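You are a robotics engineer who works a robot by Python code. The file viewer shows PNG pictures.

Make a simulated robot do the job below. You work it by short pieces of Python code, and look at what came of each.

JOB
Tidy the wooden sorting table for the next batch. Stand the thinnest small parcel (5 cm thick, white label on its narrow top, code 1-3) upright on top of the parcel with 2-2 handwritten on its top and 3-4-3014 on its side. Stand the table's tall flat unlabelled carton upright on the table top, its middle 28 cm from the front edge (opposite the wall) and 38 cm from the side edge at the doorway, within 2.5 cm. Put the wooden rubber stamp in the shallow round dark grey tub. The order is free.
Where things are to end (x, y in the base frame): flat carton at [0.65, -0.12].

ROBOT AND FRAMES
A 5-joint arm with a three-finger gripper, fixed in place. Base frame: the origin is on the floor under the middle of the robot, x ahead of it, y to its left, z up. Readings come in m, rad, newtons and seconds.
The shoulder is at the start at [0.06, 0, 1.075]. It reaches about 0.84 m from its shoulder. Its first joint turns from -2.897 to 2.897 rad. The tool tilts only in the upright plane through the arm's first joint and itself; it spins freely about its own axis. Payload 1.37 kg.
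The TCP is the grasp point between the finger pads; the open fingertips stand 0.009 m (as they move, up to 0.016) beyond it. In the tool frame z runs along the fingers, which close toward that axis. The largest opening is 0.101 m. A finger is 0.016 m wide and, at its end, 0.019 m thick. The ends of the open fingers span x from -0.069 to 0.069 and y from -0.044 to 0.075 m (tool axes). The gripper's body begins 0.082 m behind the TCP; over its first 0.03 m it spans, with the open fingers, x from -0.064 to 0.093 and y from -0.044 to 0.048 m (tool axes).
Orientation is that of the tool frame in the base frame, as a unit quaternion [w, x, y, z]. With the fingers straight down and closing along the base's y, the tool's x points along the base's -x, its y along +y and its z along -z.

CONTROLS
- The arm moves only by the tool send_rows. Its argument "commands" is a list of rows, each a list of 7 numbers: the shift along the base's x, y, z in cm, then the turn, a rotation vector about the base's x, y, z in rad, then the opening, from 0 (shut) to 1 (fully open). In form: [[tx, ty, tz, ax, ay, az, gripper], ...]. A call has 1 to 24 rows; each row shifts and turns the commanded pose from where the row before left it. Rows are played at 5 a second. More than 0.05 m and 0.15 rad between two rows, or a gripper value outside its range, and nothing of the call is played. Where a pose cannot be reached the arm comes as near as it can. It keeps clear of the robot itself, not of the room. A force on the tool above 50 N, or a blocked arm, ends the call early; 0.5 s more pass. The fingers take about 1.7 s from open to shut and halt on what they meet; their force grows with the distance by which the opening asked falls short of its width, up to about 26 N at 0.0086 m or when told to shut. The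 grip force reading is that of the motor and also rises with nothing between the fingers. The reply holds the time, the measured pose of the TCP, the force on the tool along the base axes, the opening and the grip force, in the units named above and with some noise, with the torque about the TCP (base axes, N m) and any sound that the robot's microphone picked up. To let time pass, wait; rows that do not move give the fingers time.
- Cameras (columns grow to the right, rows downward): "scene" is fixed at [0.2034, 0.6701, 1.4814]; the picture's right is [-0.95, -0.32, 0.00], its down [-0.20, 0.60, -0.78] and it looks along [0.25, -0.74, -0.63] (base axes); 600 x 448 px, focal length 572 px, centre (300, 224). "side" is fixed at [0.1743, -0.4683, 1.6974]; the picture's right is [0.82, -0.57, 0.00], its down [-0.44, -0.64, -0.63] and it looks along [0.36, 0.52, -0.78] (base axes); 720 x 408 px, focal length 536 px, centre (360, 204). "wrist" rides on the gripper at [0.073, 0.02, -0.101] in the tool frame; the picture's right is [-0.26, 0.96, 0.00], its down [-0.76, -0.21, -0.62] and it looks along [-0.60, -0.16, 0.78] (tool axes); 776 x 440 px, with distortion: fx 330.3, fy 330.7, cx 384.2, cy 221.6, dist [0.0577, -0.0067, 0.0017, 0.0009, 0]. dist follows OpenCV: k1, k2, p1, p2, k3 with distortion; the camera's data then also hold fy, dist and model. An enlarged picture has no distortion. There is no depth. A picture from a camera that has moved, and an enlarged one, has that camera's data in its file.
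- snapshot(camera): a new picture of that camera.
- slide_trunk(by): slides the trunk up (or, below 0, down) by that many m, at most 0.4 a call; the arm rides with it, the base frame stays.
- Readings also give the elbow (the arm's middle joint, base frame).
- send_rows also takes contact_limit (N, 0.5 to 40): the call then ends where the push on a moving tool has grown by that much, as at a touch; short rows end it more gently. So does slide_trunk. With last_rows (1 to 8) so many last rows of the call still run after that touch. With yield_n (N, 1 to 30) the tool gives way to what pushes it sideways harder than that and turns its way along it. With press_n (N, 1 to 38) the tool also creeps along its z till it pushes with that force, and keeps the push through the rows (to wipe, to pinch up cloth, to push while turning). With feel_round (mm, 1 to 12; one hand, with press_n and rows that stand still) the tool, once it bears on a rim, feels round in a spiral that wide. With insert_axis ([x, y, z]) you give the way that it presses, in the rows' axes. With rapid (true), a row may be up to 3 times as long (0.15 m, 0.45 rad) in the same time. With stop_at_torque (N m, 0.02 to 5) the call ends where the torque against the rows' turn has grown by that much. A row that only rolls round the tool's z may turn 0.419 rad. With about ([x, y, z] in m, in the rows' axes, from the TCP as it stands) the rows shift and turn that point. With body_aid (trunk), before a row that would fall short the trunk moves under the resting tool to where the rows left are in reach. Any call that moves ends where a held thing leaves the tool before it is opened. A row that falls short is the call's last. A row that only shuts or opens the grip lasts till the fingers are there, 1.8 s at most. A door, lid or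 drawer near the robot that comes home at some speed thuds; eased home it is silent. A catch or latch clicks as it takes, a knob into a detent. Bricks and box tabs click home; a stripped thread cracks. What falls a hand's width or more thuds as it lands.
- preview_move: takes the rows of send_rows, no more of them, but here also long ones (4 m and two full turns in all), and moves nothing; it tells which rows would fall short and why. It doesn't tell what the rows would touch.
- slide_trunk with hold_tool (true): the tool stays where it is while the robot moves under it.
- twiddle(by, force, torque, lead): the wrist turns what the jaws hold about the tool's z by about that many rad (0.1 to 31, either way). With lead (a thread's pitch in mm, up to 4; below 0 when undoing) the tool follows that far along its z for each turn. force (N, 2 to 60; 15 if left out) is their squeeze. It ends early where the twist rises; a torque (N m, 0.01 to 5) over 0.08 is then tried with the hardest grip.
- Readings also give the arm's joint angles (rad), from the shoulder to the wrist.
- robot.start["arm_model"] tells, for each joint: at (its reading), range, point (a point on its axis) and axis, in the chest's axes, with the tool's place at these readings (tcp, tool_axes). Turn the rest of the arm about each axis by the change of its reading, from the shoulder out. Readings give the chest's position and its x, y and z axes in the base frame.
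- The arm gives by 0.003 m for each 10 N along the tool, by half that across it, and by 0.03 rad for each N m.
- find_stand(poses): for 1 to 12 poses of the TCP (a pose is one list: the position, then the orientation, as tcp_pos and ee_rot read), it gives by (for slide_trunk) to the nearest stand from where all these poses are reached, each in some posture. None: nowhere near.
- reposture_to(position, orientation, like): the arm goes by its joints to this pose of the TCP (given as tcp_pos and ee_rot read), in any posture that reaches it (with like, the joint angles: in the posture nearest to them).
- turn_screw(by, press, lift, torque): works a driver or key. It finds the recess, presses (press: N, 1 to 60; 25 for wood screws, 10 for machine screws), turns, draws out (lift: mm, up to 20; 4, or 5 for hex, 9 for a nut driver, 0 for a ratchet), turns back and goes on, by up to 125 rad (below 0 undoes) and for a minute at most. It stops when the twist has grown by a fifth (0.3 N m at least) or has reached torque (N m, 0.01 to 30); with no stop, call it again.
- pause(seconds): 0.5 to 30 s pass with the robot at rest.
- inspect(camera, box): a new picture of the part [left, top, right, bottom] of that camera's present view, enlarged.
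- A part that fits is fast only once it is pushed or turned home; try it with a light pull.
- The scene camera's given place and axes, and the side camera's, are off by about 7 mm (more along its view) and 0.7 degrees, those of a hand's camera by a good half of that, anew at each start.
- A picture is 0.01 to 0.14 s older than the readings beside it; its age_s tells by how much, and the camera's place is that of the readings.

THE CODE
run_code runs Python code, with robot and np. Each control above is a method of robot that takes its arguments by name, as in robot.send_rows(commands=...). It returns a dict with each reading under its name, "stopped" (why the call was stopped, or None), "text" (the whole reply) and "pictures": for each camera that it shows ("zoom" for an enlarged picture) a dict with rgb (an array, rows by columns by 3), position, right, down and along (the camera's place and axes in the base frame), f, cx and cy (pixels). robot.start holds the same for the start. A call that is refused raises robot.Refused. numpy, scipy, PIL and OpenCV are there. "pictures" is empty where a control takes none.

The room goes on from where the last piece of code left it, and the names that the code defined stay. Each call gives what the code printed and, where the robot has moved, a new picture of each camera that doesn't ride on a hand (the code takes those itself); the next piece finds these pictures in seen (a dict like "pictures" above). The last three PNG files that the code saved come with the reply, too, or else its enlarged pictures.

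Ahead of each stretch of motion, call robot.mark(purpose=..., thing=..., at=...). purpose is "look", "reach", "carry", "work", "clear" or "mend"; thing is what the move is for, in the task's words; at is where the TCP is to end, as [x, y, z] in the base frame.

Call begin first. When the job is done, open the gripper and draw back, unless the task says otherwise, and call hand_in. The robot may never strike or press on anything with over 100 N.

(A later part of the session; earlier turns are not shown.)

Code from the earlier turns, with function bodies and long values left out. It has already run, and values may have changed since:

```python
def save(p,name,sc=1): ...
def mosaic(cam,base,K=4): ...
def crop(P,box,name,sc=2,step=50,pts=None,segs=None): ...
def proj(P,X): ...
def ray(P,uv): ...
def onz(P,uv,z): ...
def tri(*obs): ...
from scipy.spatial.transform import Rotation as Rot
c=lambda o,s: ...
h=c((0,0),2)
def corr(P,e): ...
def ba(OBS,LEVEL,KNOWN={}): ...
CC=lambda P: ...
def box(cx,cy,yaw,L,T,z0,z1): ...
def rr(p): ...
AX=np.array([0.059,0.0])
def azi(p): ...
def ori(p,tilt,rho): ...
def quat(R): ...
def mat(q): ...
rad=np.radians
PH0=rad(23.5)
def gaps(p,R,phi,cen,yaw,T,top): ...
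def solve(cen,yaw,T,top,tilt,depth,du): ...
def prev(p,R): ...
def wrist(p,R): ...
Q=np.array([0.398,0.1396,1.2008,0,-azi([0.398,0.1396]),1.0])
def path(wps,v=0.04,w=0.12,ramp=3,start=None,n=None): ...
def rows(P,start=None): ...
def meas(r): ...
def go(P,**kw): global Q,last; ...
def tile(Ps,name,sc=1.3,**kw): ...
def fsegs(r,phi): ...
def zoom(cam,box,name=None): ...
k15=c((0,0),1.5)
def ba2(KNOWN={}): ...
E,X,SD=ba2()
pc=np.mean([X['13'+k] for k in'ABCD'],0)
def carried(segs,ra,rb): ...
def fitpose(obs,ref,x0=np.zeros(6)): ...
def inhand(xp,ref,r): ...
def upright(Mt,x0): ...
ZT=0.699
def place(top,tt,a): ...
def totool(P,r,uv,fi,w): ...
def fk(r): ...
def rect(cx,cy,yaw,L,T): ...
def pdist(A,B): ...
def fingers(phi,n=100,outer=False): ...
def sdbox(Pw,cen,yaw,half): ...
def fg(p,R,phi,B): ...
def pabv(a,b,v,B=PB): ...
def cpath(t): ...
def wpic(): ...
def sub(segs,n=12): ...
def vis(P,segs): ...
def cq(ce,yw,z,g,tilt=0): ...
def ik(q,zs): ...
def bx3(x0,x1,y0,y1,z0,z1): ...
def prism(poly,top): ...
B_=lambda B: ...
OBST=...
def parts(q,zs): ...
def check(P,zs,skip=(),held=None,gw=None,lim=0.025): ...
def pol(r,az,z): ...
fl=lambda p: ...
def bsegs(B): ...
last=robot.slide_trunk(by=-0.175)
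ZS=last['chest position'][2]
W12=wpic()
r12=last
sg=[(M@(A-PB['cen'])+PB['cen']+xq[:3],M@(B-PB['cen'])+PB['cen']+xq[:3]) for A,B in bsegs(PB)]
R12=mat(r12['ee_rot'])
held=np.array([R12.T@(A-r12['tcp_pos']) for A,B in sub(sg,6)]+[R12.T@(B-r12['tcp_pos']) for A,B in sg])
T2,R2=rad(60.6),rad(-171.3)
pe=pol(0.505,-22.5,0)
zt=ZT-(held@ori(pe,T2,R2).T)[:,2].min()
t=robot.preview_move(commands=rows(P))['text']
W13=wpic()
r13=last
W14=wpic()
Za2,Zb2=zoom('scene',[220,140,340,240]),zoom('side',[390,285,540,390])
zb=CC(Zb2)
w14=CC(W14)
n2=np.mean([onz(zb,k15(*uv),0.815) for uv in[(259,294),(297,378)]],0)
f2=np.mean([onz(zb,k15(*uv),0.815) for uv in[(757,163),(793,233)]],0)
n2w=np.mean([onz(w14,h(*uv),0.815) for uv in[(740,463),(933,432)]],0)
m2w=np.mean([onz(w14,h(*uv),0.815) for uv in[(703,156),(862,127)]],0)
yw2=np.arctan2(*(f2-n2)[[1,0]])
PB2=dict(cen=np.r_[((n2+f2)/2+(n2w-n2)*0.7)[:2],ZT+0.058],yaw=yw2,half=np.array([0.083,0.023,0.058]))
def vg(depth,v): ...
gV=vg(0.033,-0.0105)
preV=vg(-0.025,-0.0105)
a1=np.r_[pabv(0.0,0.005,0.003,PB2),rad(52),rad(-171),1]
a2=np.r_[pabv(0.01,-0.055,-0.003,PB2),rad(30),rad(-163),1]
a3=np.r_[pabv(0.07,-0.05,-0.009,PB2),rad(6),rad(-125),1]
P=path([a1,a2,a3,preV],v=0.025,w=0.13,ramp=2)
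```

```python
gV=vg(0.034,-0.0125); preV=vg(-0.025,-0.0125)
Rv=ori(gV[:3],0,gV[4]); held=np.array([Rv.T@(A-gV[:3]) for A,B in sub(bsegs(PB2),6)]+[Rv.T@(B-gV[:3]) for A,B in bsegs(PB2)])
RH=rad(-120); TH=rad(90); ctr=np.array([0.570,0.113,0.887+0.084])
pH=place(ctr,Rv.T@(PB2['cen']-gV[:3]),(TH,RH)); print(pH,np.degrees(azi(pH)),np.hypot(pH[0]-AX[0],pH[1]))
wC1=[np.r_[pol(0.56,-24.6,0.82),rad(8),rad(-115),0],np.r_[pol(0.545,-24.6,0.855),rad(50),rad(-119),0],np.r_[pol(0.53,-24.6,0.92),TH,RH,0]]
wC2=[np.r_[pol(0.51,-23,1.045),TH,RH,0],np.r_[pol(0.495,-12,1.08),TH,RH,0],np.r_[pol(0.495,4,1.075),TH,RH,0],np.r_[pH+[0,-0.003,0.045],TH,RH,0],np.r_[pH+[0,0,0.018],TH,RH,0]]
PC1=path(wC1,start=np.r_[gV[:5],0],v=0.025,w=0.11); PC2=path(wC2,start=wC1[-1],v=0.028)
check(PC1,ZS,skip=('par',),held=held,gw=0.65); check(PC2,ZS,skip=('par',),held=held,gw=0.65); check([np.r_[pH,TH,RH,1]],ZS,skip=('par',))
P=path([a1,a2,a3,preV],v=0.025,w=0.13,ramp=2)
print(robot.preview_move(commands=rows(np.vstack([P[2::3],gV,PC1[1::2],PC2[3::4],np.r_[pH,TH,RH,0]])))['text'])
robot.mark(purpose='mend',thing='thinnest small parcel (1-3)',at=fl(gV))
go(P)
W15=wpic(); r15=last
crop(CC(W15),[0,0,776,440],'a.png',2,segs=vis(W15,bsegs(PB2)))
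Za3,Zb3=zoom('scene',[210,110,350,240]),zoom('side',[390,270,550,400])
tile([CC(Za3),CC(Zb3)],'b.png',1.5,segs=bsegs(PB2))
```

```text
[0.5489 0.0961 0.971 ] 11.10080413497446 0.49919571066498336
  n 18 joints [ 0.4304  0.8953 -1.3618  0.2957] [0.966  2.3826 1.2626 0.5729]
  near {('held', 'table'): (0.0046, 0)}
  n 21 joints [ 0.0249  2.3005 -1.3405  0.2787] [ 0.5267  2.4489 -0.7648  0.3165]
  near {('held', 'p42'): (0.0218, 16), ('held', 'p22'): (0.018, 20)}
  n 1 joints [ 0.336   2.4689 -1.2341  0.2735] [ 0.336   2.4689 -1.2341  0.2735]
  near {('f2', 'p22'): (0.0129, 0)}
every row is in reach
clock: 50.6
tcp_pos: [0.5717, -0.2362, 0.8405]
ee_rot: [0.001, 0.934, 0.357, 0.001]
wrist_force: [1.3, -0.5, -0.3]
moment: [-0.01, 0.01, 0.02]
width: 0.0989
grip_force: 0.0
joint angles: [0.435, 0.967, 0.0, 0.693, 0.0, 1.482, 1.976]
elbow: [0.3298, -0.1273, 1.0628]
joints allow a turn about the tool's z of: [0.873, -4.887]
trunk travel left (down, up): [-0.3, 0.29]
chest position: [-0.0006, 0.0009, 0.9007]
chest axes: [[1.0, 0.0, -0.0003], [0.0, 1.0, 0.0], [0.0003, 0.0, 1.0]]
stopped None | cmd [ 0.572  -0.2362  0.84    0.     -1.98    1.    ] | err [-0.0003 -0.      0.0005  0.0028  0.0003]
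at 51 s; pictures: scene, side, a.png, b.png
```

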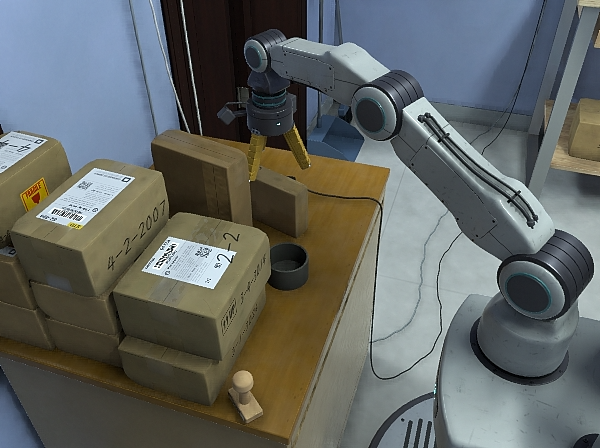

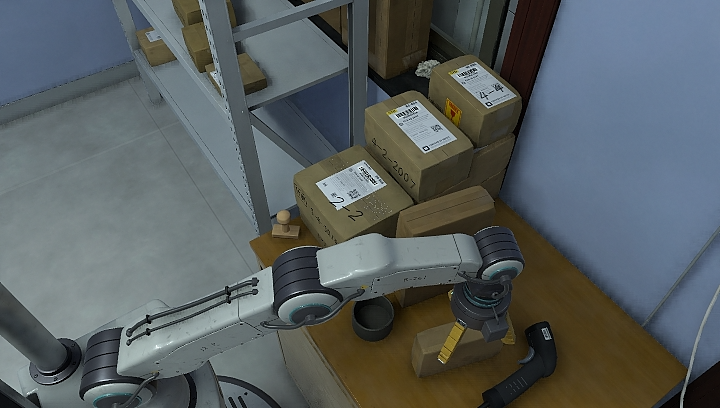

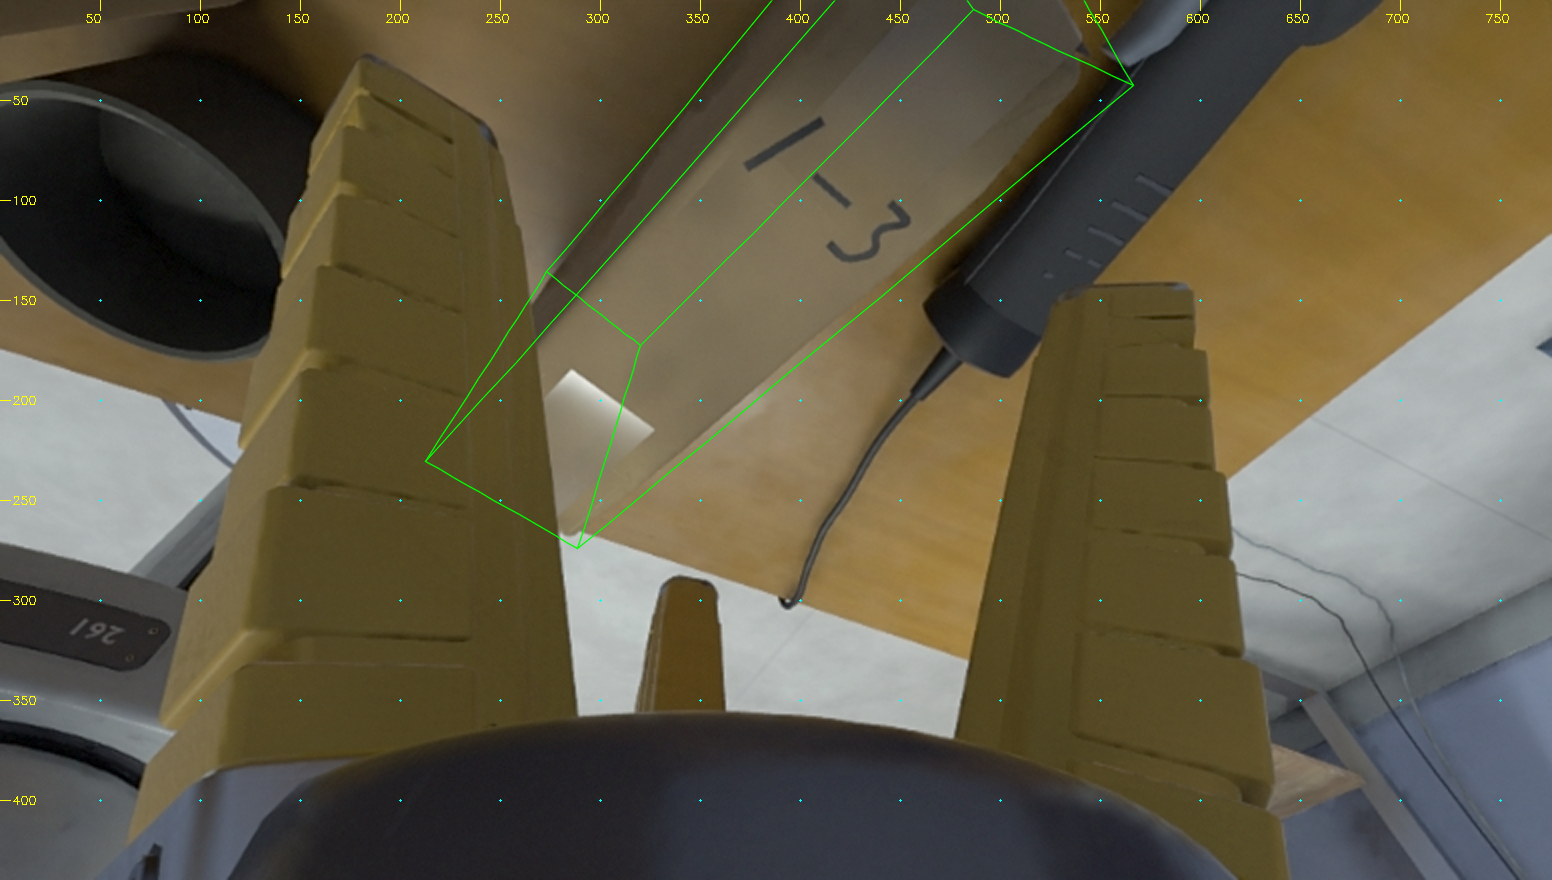

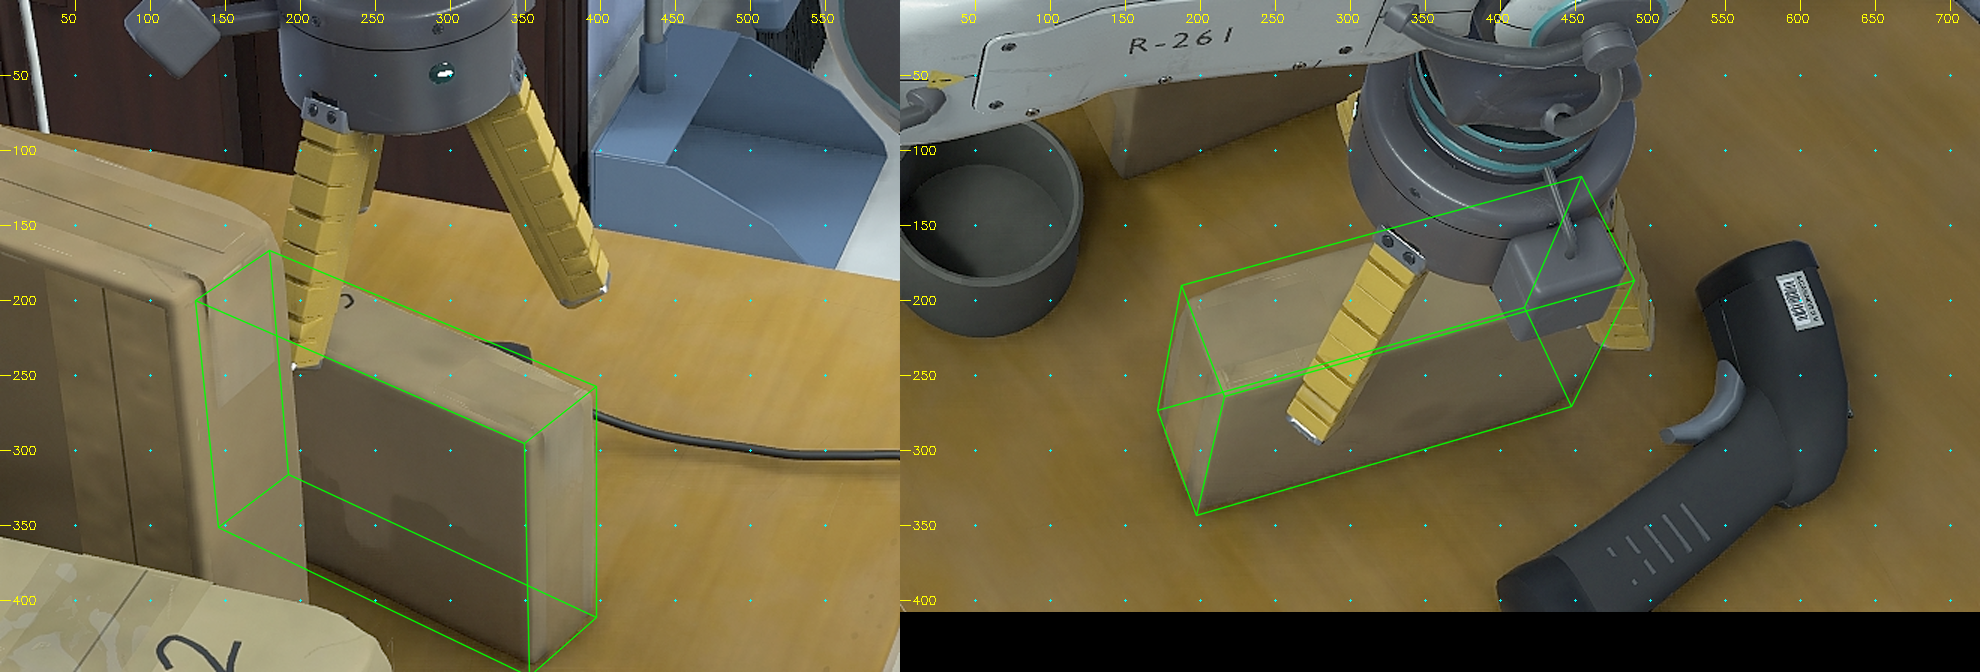

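```python
p=pabv(0.089,0.033,-0.0118,PB2); gV=np.r_[p,0,PB2['yaw']-rad(120)-azi(p),1]
go(path([gV],v=0.01,ramp=2),contact_limit=4); assert not last['stopped']
W16=wpic(); r16=last
go([np.r_[Q[:5],0.0]]*2)
W17=wpic(); r17=last
tile([W16,W17],'a.png',1.25)
if 0.055<last['width']<0.08 and last['grip_force']>15:
    wC1=[np.r_[pol(0.565,-24.6,0.815),rad(8),rad(-115),0],np.r_[pol(0.548,-24.6,0.85),rad(50),rad(-119),0],np.r_[pol(0.535,-24.6,0.875),TH,RH,0]]
    PC1=path(wC1,v=0.025,w=0.11); check(PC1,ZS,skip=('par',),held=held,gw=0.65)
    robot.mark(purpose='carry',thing='thinnest small parcel (1-3)',at=fl(pH+[0,0,0.006]))
    go(PC1)
    W18=wpic(); r18=last
    crop(W18,[0,0,776,440],'b.png',2)
    sg=carried(bsegs(PB2),r16,r18)
    Za4,Zb4=zoom('scene',[190,70,370,230]),zoom('side',[380,250,560,408])
    tile([CC(Za4),CC(Zb4)],'c.png',1.5,segs=sg)
```

```text
clock: 54.0
tcp_pos: [0.5803, -0.2388, 0.7832]
ee_rot: [0.0, 0.934, 0.356, 0.002]
wrist_force: [0.6, -0.1, -0.6]
moment: [0.01, 0.0, -0.01]
width: 0.0989
grip_force: 0.1
joint angles: [0.431, 1.021, 0.0, 0.789, 0.0, 1.328, 1.981]
elbow: [0.3397, -0.1265, 1.0463]
joints allow a turn about the tool's z of: [0.873, -4.887]
trunk travel left (down, up): [-0.3, 0.29]
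chest position: [-0.0006, 0.0009, 0.9007]
chest axes: [[1.0, 0.0, -0.0004], [0.0, 1.0, 0.0], [0.0004, 0.0, 1.0]]
stopped None | cmd [ 0.5779 -0.2374  0.782   0.     -1.9825  1.    ] | err [ 0.0024 -0.0014  0.0012  0.0028 -0.0013]
clock: 55.8
tcp_pos: [0.579, -0.2381, 0.7823]
ee_rot: [0.001, 0.934, 0.356, 0.001]
wrist_force: [-0.3, -0.5, 0.0]
mean force: [0.09, 0.23, 0.0]
moment: [-0.03, -0.05, 0.05]
width: 0.0616
grip_force: 24.5
joint angles: [0.429, 1.021, 0.0, 0.792, 0.0, 1.326, 1.981]
elbow: [0.3397, -0.1265, 1.0463]
joints allow a turn about the tool's z of: [0.873, -4.887]
trunk travel left (down, up): [-0.3, 0.29]
chest position: [-0.0005, 0.0009, 0.9007]
chest axes: [[1.0, 0.0, -0.0005], [0.0, 1.0, 0.0], [0.0005, 0.0, 1.0]]
stopped None | cmd [ 0.5779 -0.2374  0.782   0.     -1.9825  0.    ] | err [ 0.0011 -0.0007  0.0003  0.0028 -0.0014]
  n 18 joints [ 0.4552  0.8436 -1.4964  0.3012] [0.9887 2.3611 1.288  0.5777]
  near {('held', 'table'): (0.0051, 0), ('held', 'scan'): (0.0206, 3)}
clock: 59.9
tcp_pos: [0.5454, -0.223, 0.8763]
ee_rot: [0.478, 0.672, 0.214, 0.524]
wrist_force: [0.0, -0.7, -2.8]
moment: [0.0, 0.04, 0.04]
width: 0.0616
grip_force: 24.5
joint angles: [0.431, 0.705, 0.0, 2.367, 0.0, -1.508, 2.094]
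elbow: [0.2817, -0.1039, 1.1346]
joints allow a turn about the tool's z of: [0.873, -5.061]
trunk travel left (down, up): [-0.3, 0.29]
chest position: [-0.0008, 0.001, 0.9007]
chest axes: [[1.0, 0.0, -0.0002], [0.0, 1.0, -0.0001], [0.0002, 0.0001, 1.0]]
stopped None | cmd [ 0.5454 -0.2227  0.875   1.5708 -2.0944  0.    ] | err [-0.     -0.0003  0.0013  0.0057  0.0006]
at 60 s; pictures: scene, side, a.png, b.png, c.png
```

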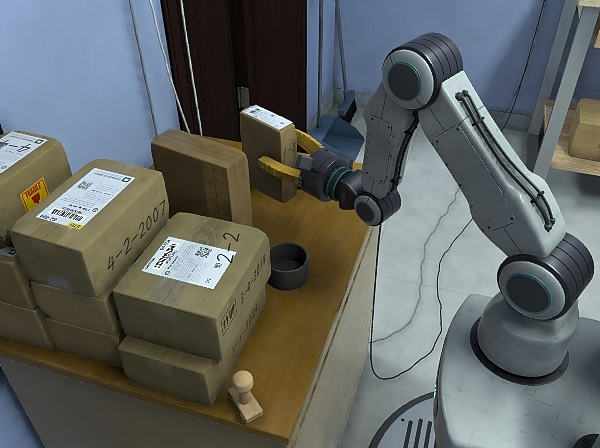

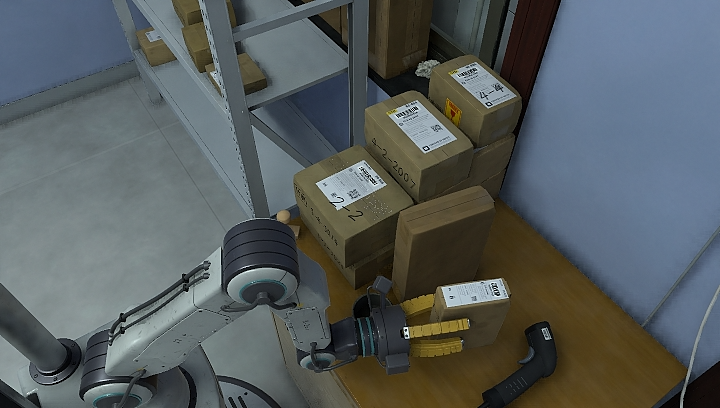

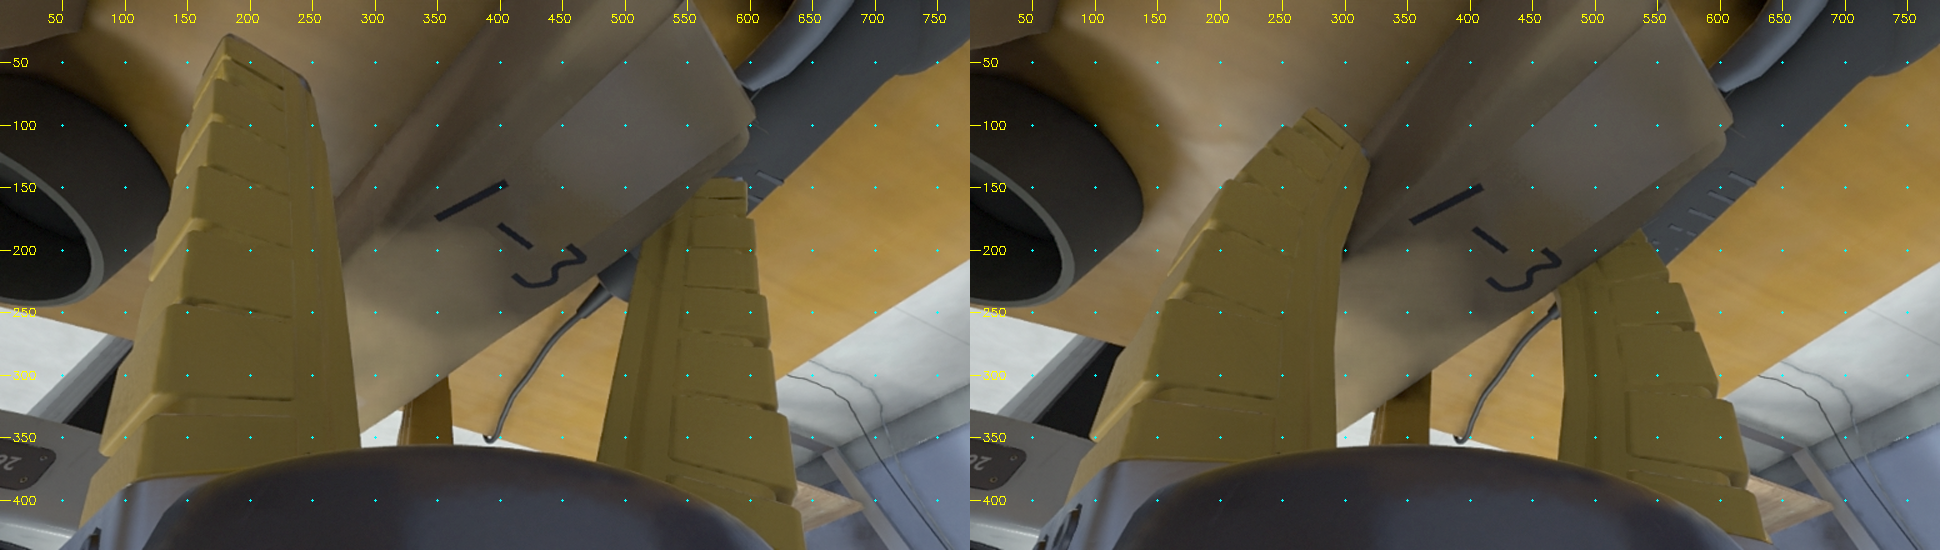

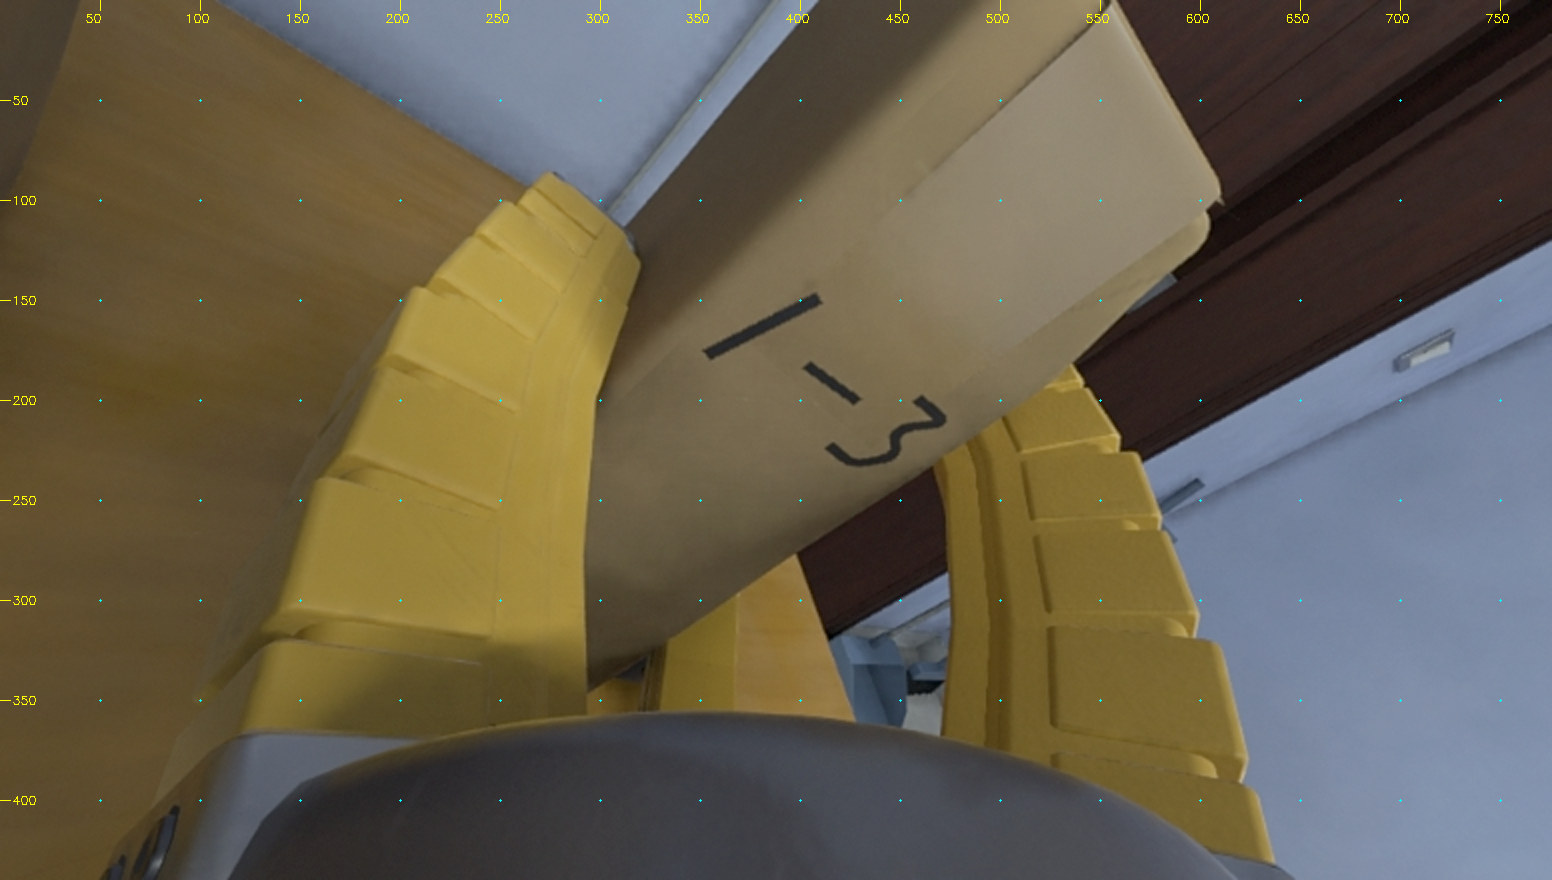

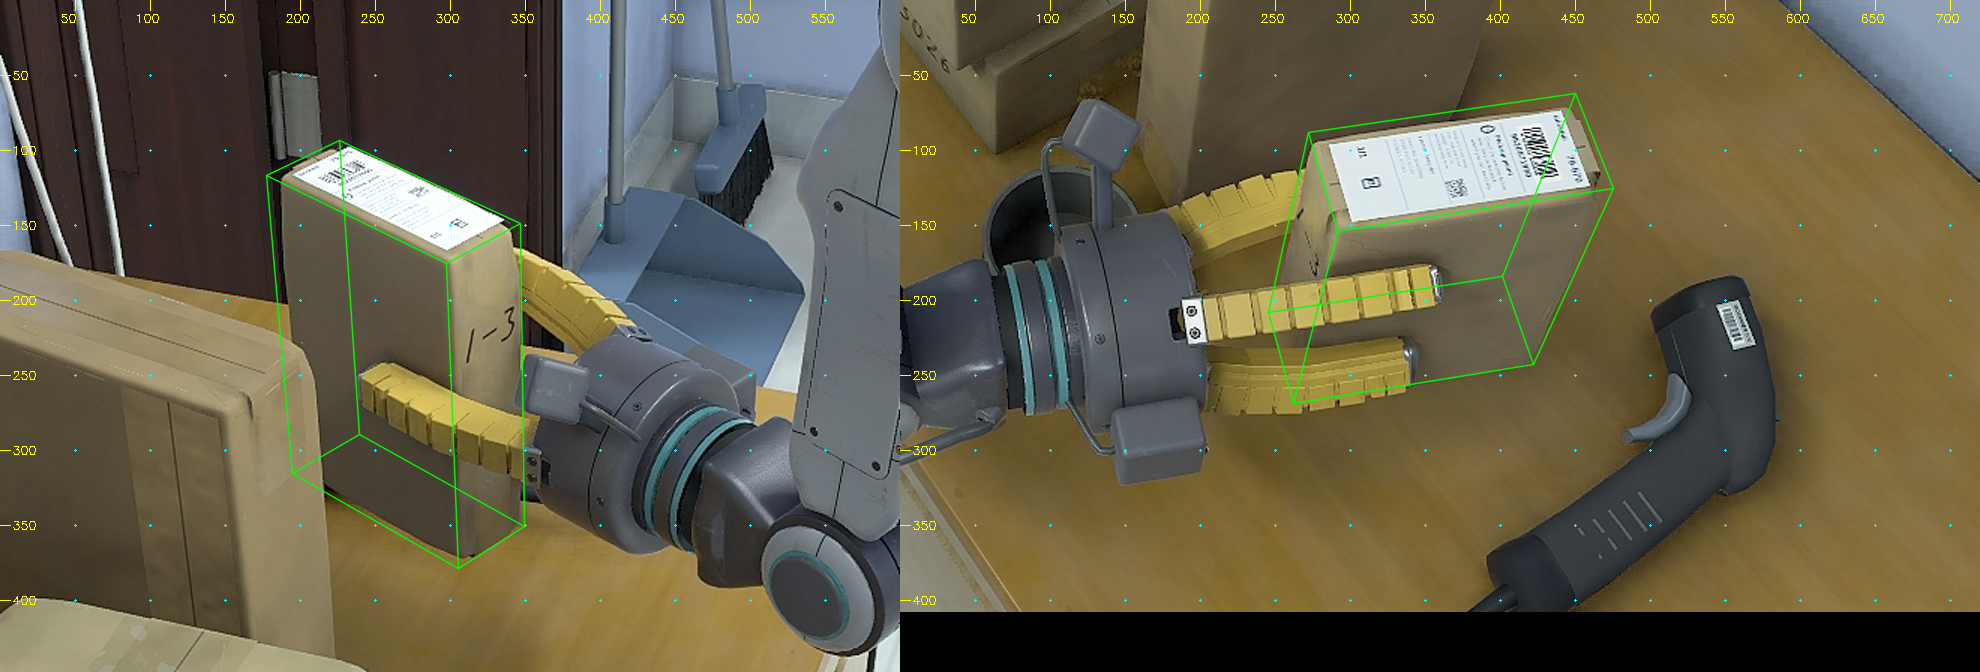

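```python
ob=[(Za4,X['13'+k],k15(*uv)) for k,uv in zip('ABCD',[(292,172),(339,147),(503,218),(452,251)])]+[(Zb4,X['13'+k],k15(*uv)) for k,uv in zip('ABCD',[(661,111),(690,184),(452,222),(428,146)])]
xp=fitpose(ob,pc,np.array([-0.15,-0.03,.08,0,0,-0.8])); M=Rot.from_rotvec(xp[3:]).as_matrix(); print(xp,'lean',np.degrees(np.arccos(M[2,2])),M[:,2])
tt,Mt=inhand(xp,pc,r18); a=upright(Mt,[TH,RH]); print(tt,np.degrees(a))
assert np.abs(np.degrees(a)-[90,-120]).max()<3
ctr=np.array([0.568,0.113,0.887+0.084]); R16=mat(r16['ee_rot'])
pH=place(ctr,R16.T@(PB2['cen']-r16['tcp_pos']),(TH,RH)); print(pH)
held=np.array([R16.T@(A-r16['tcp_pos']) for A,B in sub(bsegs(PB2),6)]+[R16.T@(B-r16['tcp_pos']) for A,B in bsegs(PB2)])
wC2=[np.r_[pol(0.51,-22.5,1.045),TH,RH,0],np.r_[pol(0.495,-12,1.087),TH,RH,0],np.r_[pol(0.492,4,1.08),TH,RH,0],np.r_[pH+[0,-0.003,0.045],TH,RH,0],np.r_[pH+[0,0,0.016],TH,RH,0]]
PC2=path(wC2,v=0.028); check(PC2,ZS,skip=('par',),held=held,gw=0.65)
t=robot.preview_move(commands=rows(PC2))['text']; print(t); assert 'every row' in t
robot.mark(purpose='carry',thing='thinnest small parcel (1-3)',at=fl(pH))
go(PC2)
W19=wpic(); r19=last
tile([W18,W19],'a.png',1.25)
Za5,Zb5=zoom('scene',[100,120,300,300]),zoom('side',[270,70,430,230])
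tile([CC(Za5),CC(Zb5)],'c.png',1.5,segs=carried(bsegs(PB2),r16,r19))
```

```text
rms mm 1.2258215831254728
[-0.148  -0.0321  0.0831  0.0013 -0.0116 -0.7851] lean 0.6540263379310485 [-0.011   0.0032  0.9999]
[0.0462 0.0598 0.0255] [  89.6786 -119.8667]
[0.5447 0.0959 0.9798]
  n 22 joints [ 0.0079  2.284  -1.4783  0.277 ] [ 0.6819  2.4554 -0.7362  0.3207]
  near {('held', 'p42'): (0.0233, 17), ('held', 'p22'): (0.0158, 21)}
every row is in reach
clock: 65.4
tcp_pos: [0.5443, 0.0952, 0.9973]
ee_rot: [0.292, 0.575, 0.411, 0.644]
wrist_force: [0.1, -0.9, -3.0]
moment: [-0.04, 0.07, -0.02]
width: 0.0616
grip_force: 24.7
joint angles: [-0.194, 0.243, 0.0, 2.457, 0.0, -1.131, 2.098]
elbow: [0.1724, 0.0222, 1.2223]
joints allow a turn about the tool's z of: [0.873, -5.061]
trunk travel left (down, up): [-0.3, 0.29]
chest position: [0.0001, 0.0008, 0.9002]
chest axes: [[1.0, 0.0, 0.0001], [0.0, 1.0, -0.0009], [-0.0001, 0.0009, 1.0]]
stopped None | cmd [ 0.5447  0.0959  0.9958  1.5708 -2.0944  0.    ] | err [-0.0004 -0.0007  0.0015  0.0005 -0.0009]
at 65 s; pictures: scene, side, a.png, c.png
```

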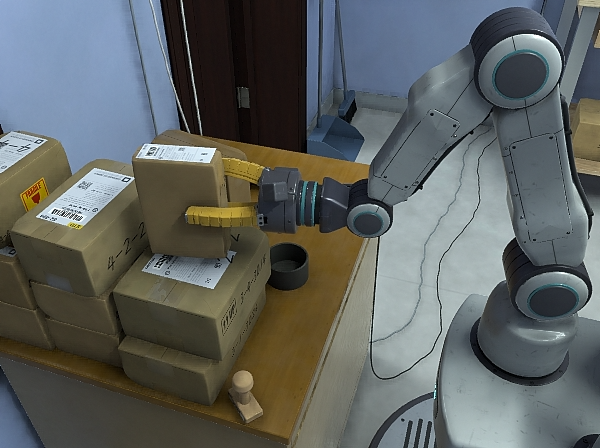

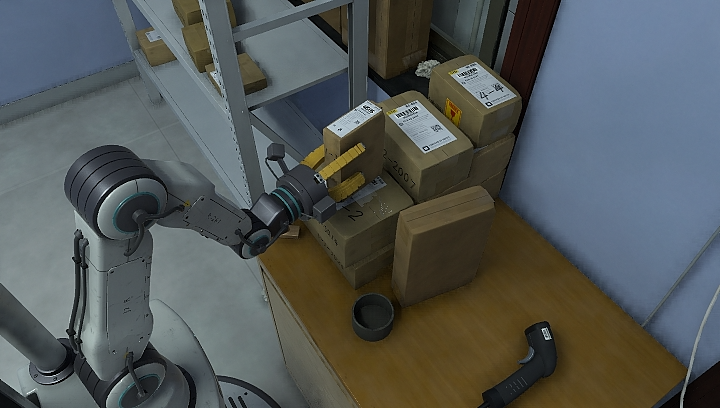

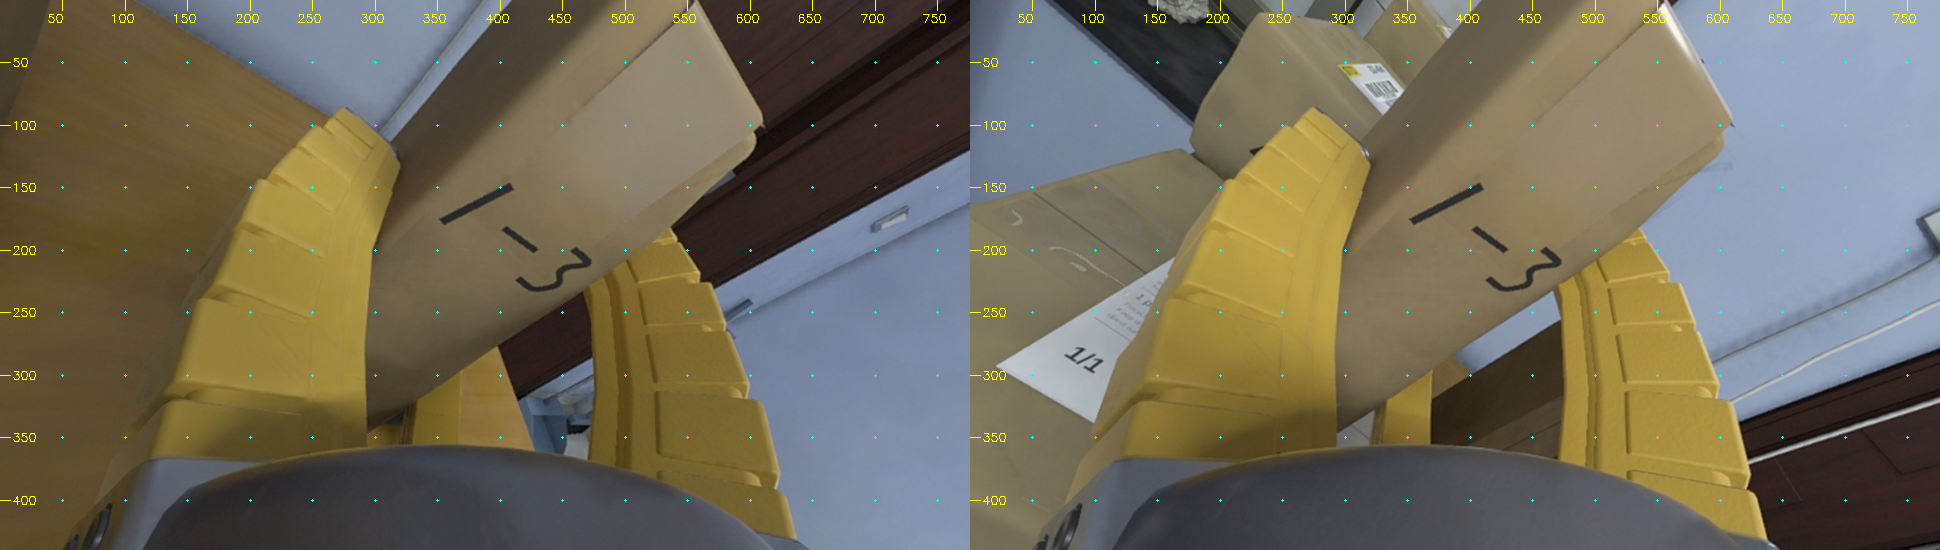

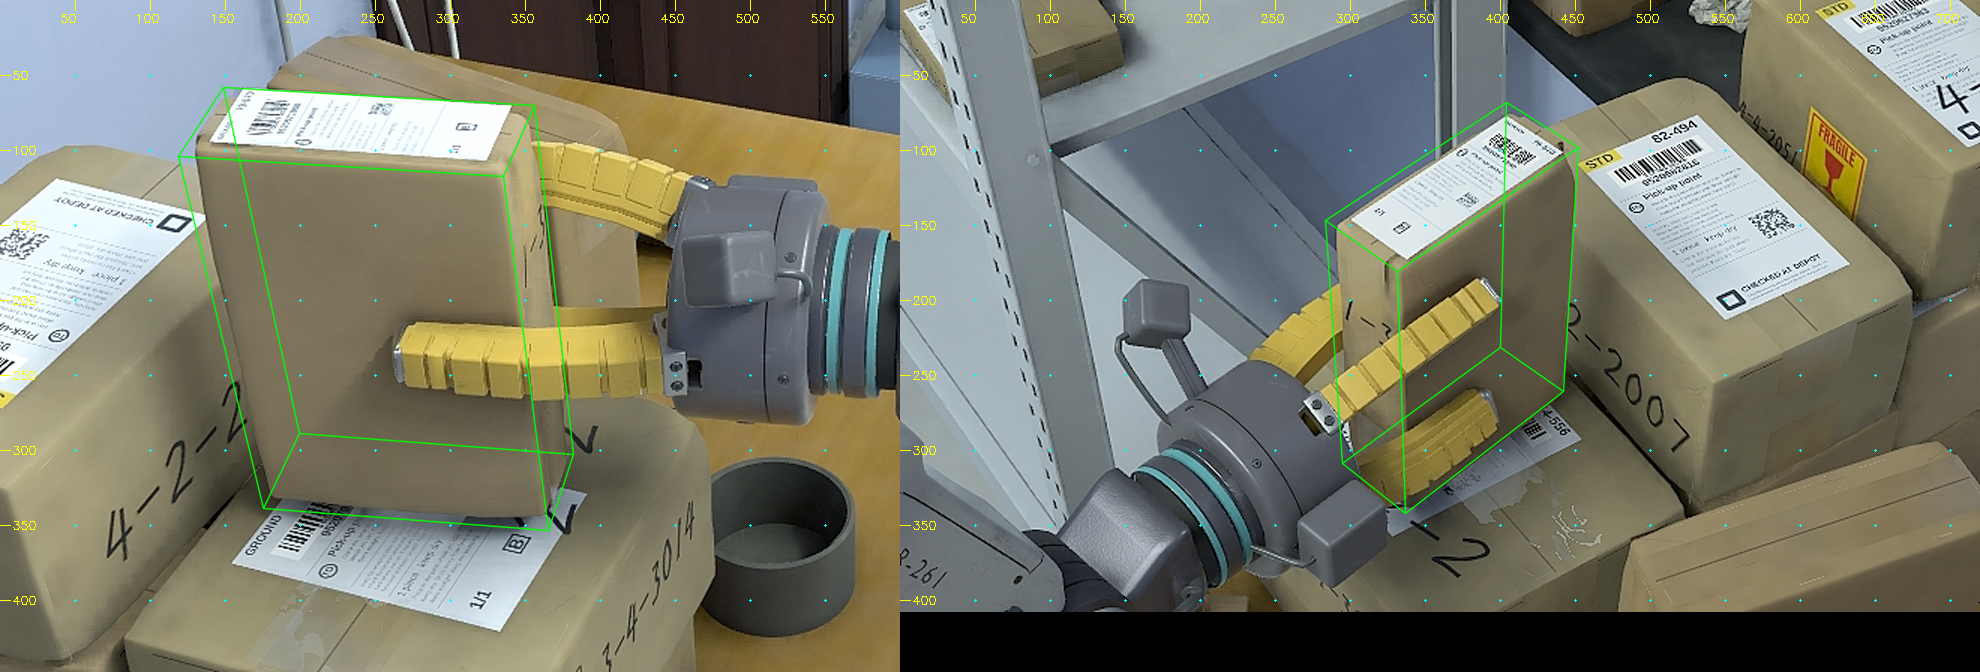

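```python
go(path([np.r_[pH+[0,0,-0.008],TH,RH,0]],v=0.003,ramp=1),contact_limit=3)
rT=last
if last['stopped'] and abs(last['tcp_pos'][2]-pH[2])<0.007:
    robot.mark(purpose='clear',thing='thinnest small parcel (1-3)',at=fl(pol(0.425,11,1.03)))
    go([np.r_[Q[:5],1.0]]*2)
W20=wpic(); r20=last
tile([W19,W20],'a.png',1.25)
Za5,Zb5=zoom('scene',[100,120,300,300]),zoom('side',[270,70,430,230])
tile([CC(Za5),CC(Zb5)],'c.png',1.5,segs=carried(bsegs(PB2),r16,rT))
```

```text
clock: 67.6
tcp_pos: [0.5445, 0.0958, 0.9796]
ee_rot: [0.293, 0.576, 0.41, 0.644]
wrist_force: [0.0, -0.5, -2.2]
moment: [-0.03, 0.08, -0.01]
width: 0.0616
grip_force: 24.1
joint angles: [-0.192, 0.295, 0.0, 2.48, 0.0, -1.206, 2.096]
elbow: [0.1877, 0.0257, 1.2145]
joints allow a turn about the tool's z of: [0.873, -5.061]
trunk travel left (down, up): [-0.3, 0.29]
chest position: [0.0001, 0.0008, 0.9001]
chest axes: [[1.0, 0.0, 0.0001], [0.0, 1.0, -0.0009], [-0.0001, 0.0009, 1.0]]
stopped in row 9: the force on the tool changed by as much as was asked; the commanded pose now lies on the row's line, as far along as the tool got
stopped stopped in row 9: the force on the tool changed by as much as was asked; the commanded pose now lies on the row's line, as far along as the tool got | cmd [ 0.5445  0.0958  0.9796  1.5715 -2.096   0.    ] | err [0. 0. 0. 0. 0.]
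clock: 68.9
tcp_pos: [0.5446, 0.0957, 0.9796]
ee_rot: [0.294, 0.575, 0.411, 0.644]
wrist_force: [0.5, -0.2, 0.3]
mean force: [0.08, -0.13, -0.96]
moment: [0.01, -0.03, 0.03]
width: 0.0984
grip_force: 0.1
joint angles: [-0.192, 0.295, 0.0, 2.48, 0.0, -1.206, 2.096]
elbow: [0.1877, 0.0257, 1.2145]
joints allow a turn about the tool's z of: [0.873, -5.061]
trunk travel left (down, up): [-0.3, 0.29]
chest position: [0.0, 0.0008, 0.9002]
chest axes: [[1.0, 0.0, 0.0003], [0.0, 1.0, -0.0009], [-0.0003, 0.0009, 1.0]]
stopped None | cmd [ 0.5445  0.0958  0.9796  1.5715 -2.096   1.    ] | err [ 0.0001 -0.0001  0.      0.0009  0.0033]
at 69 s; pictures: scene, side, a.png, c.png
```

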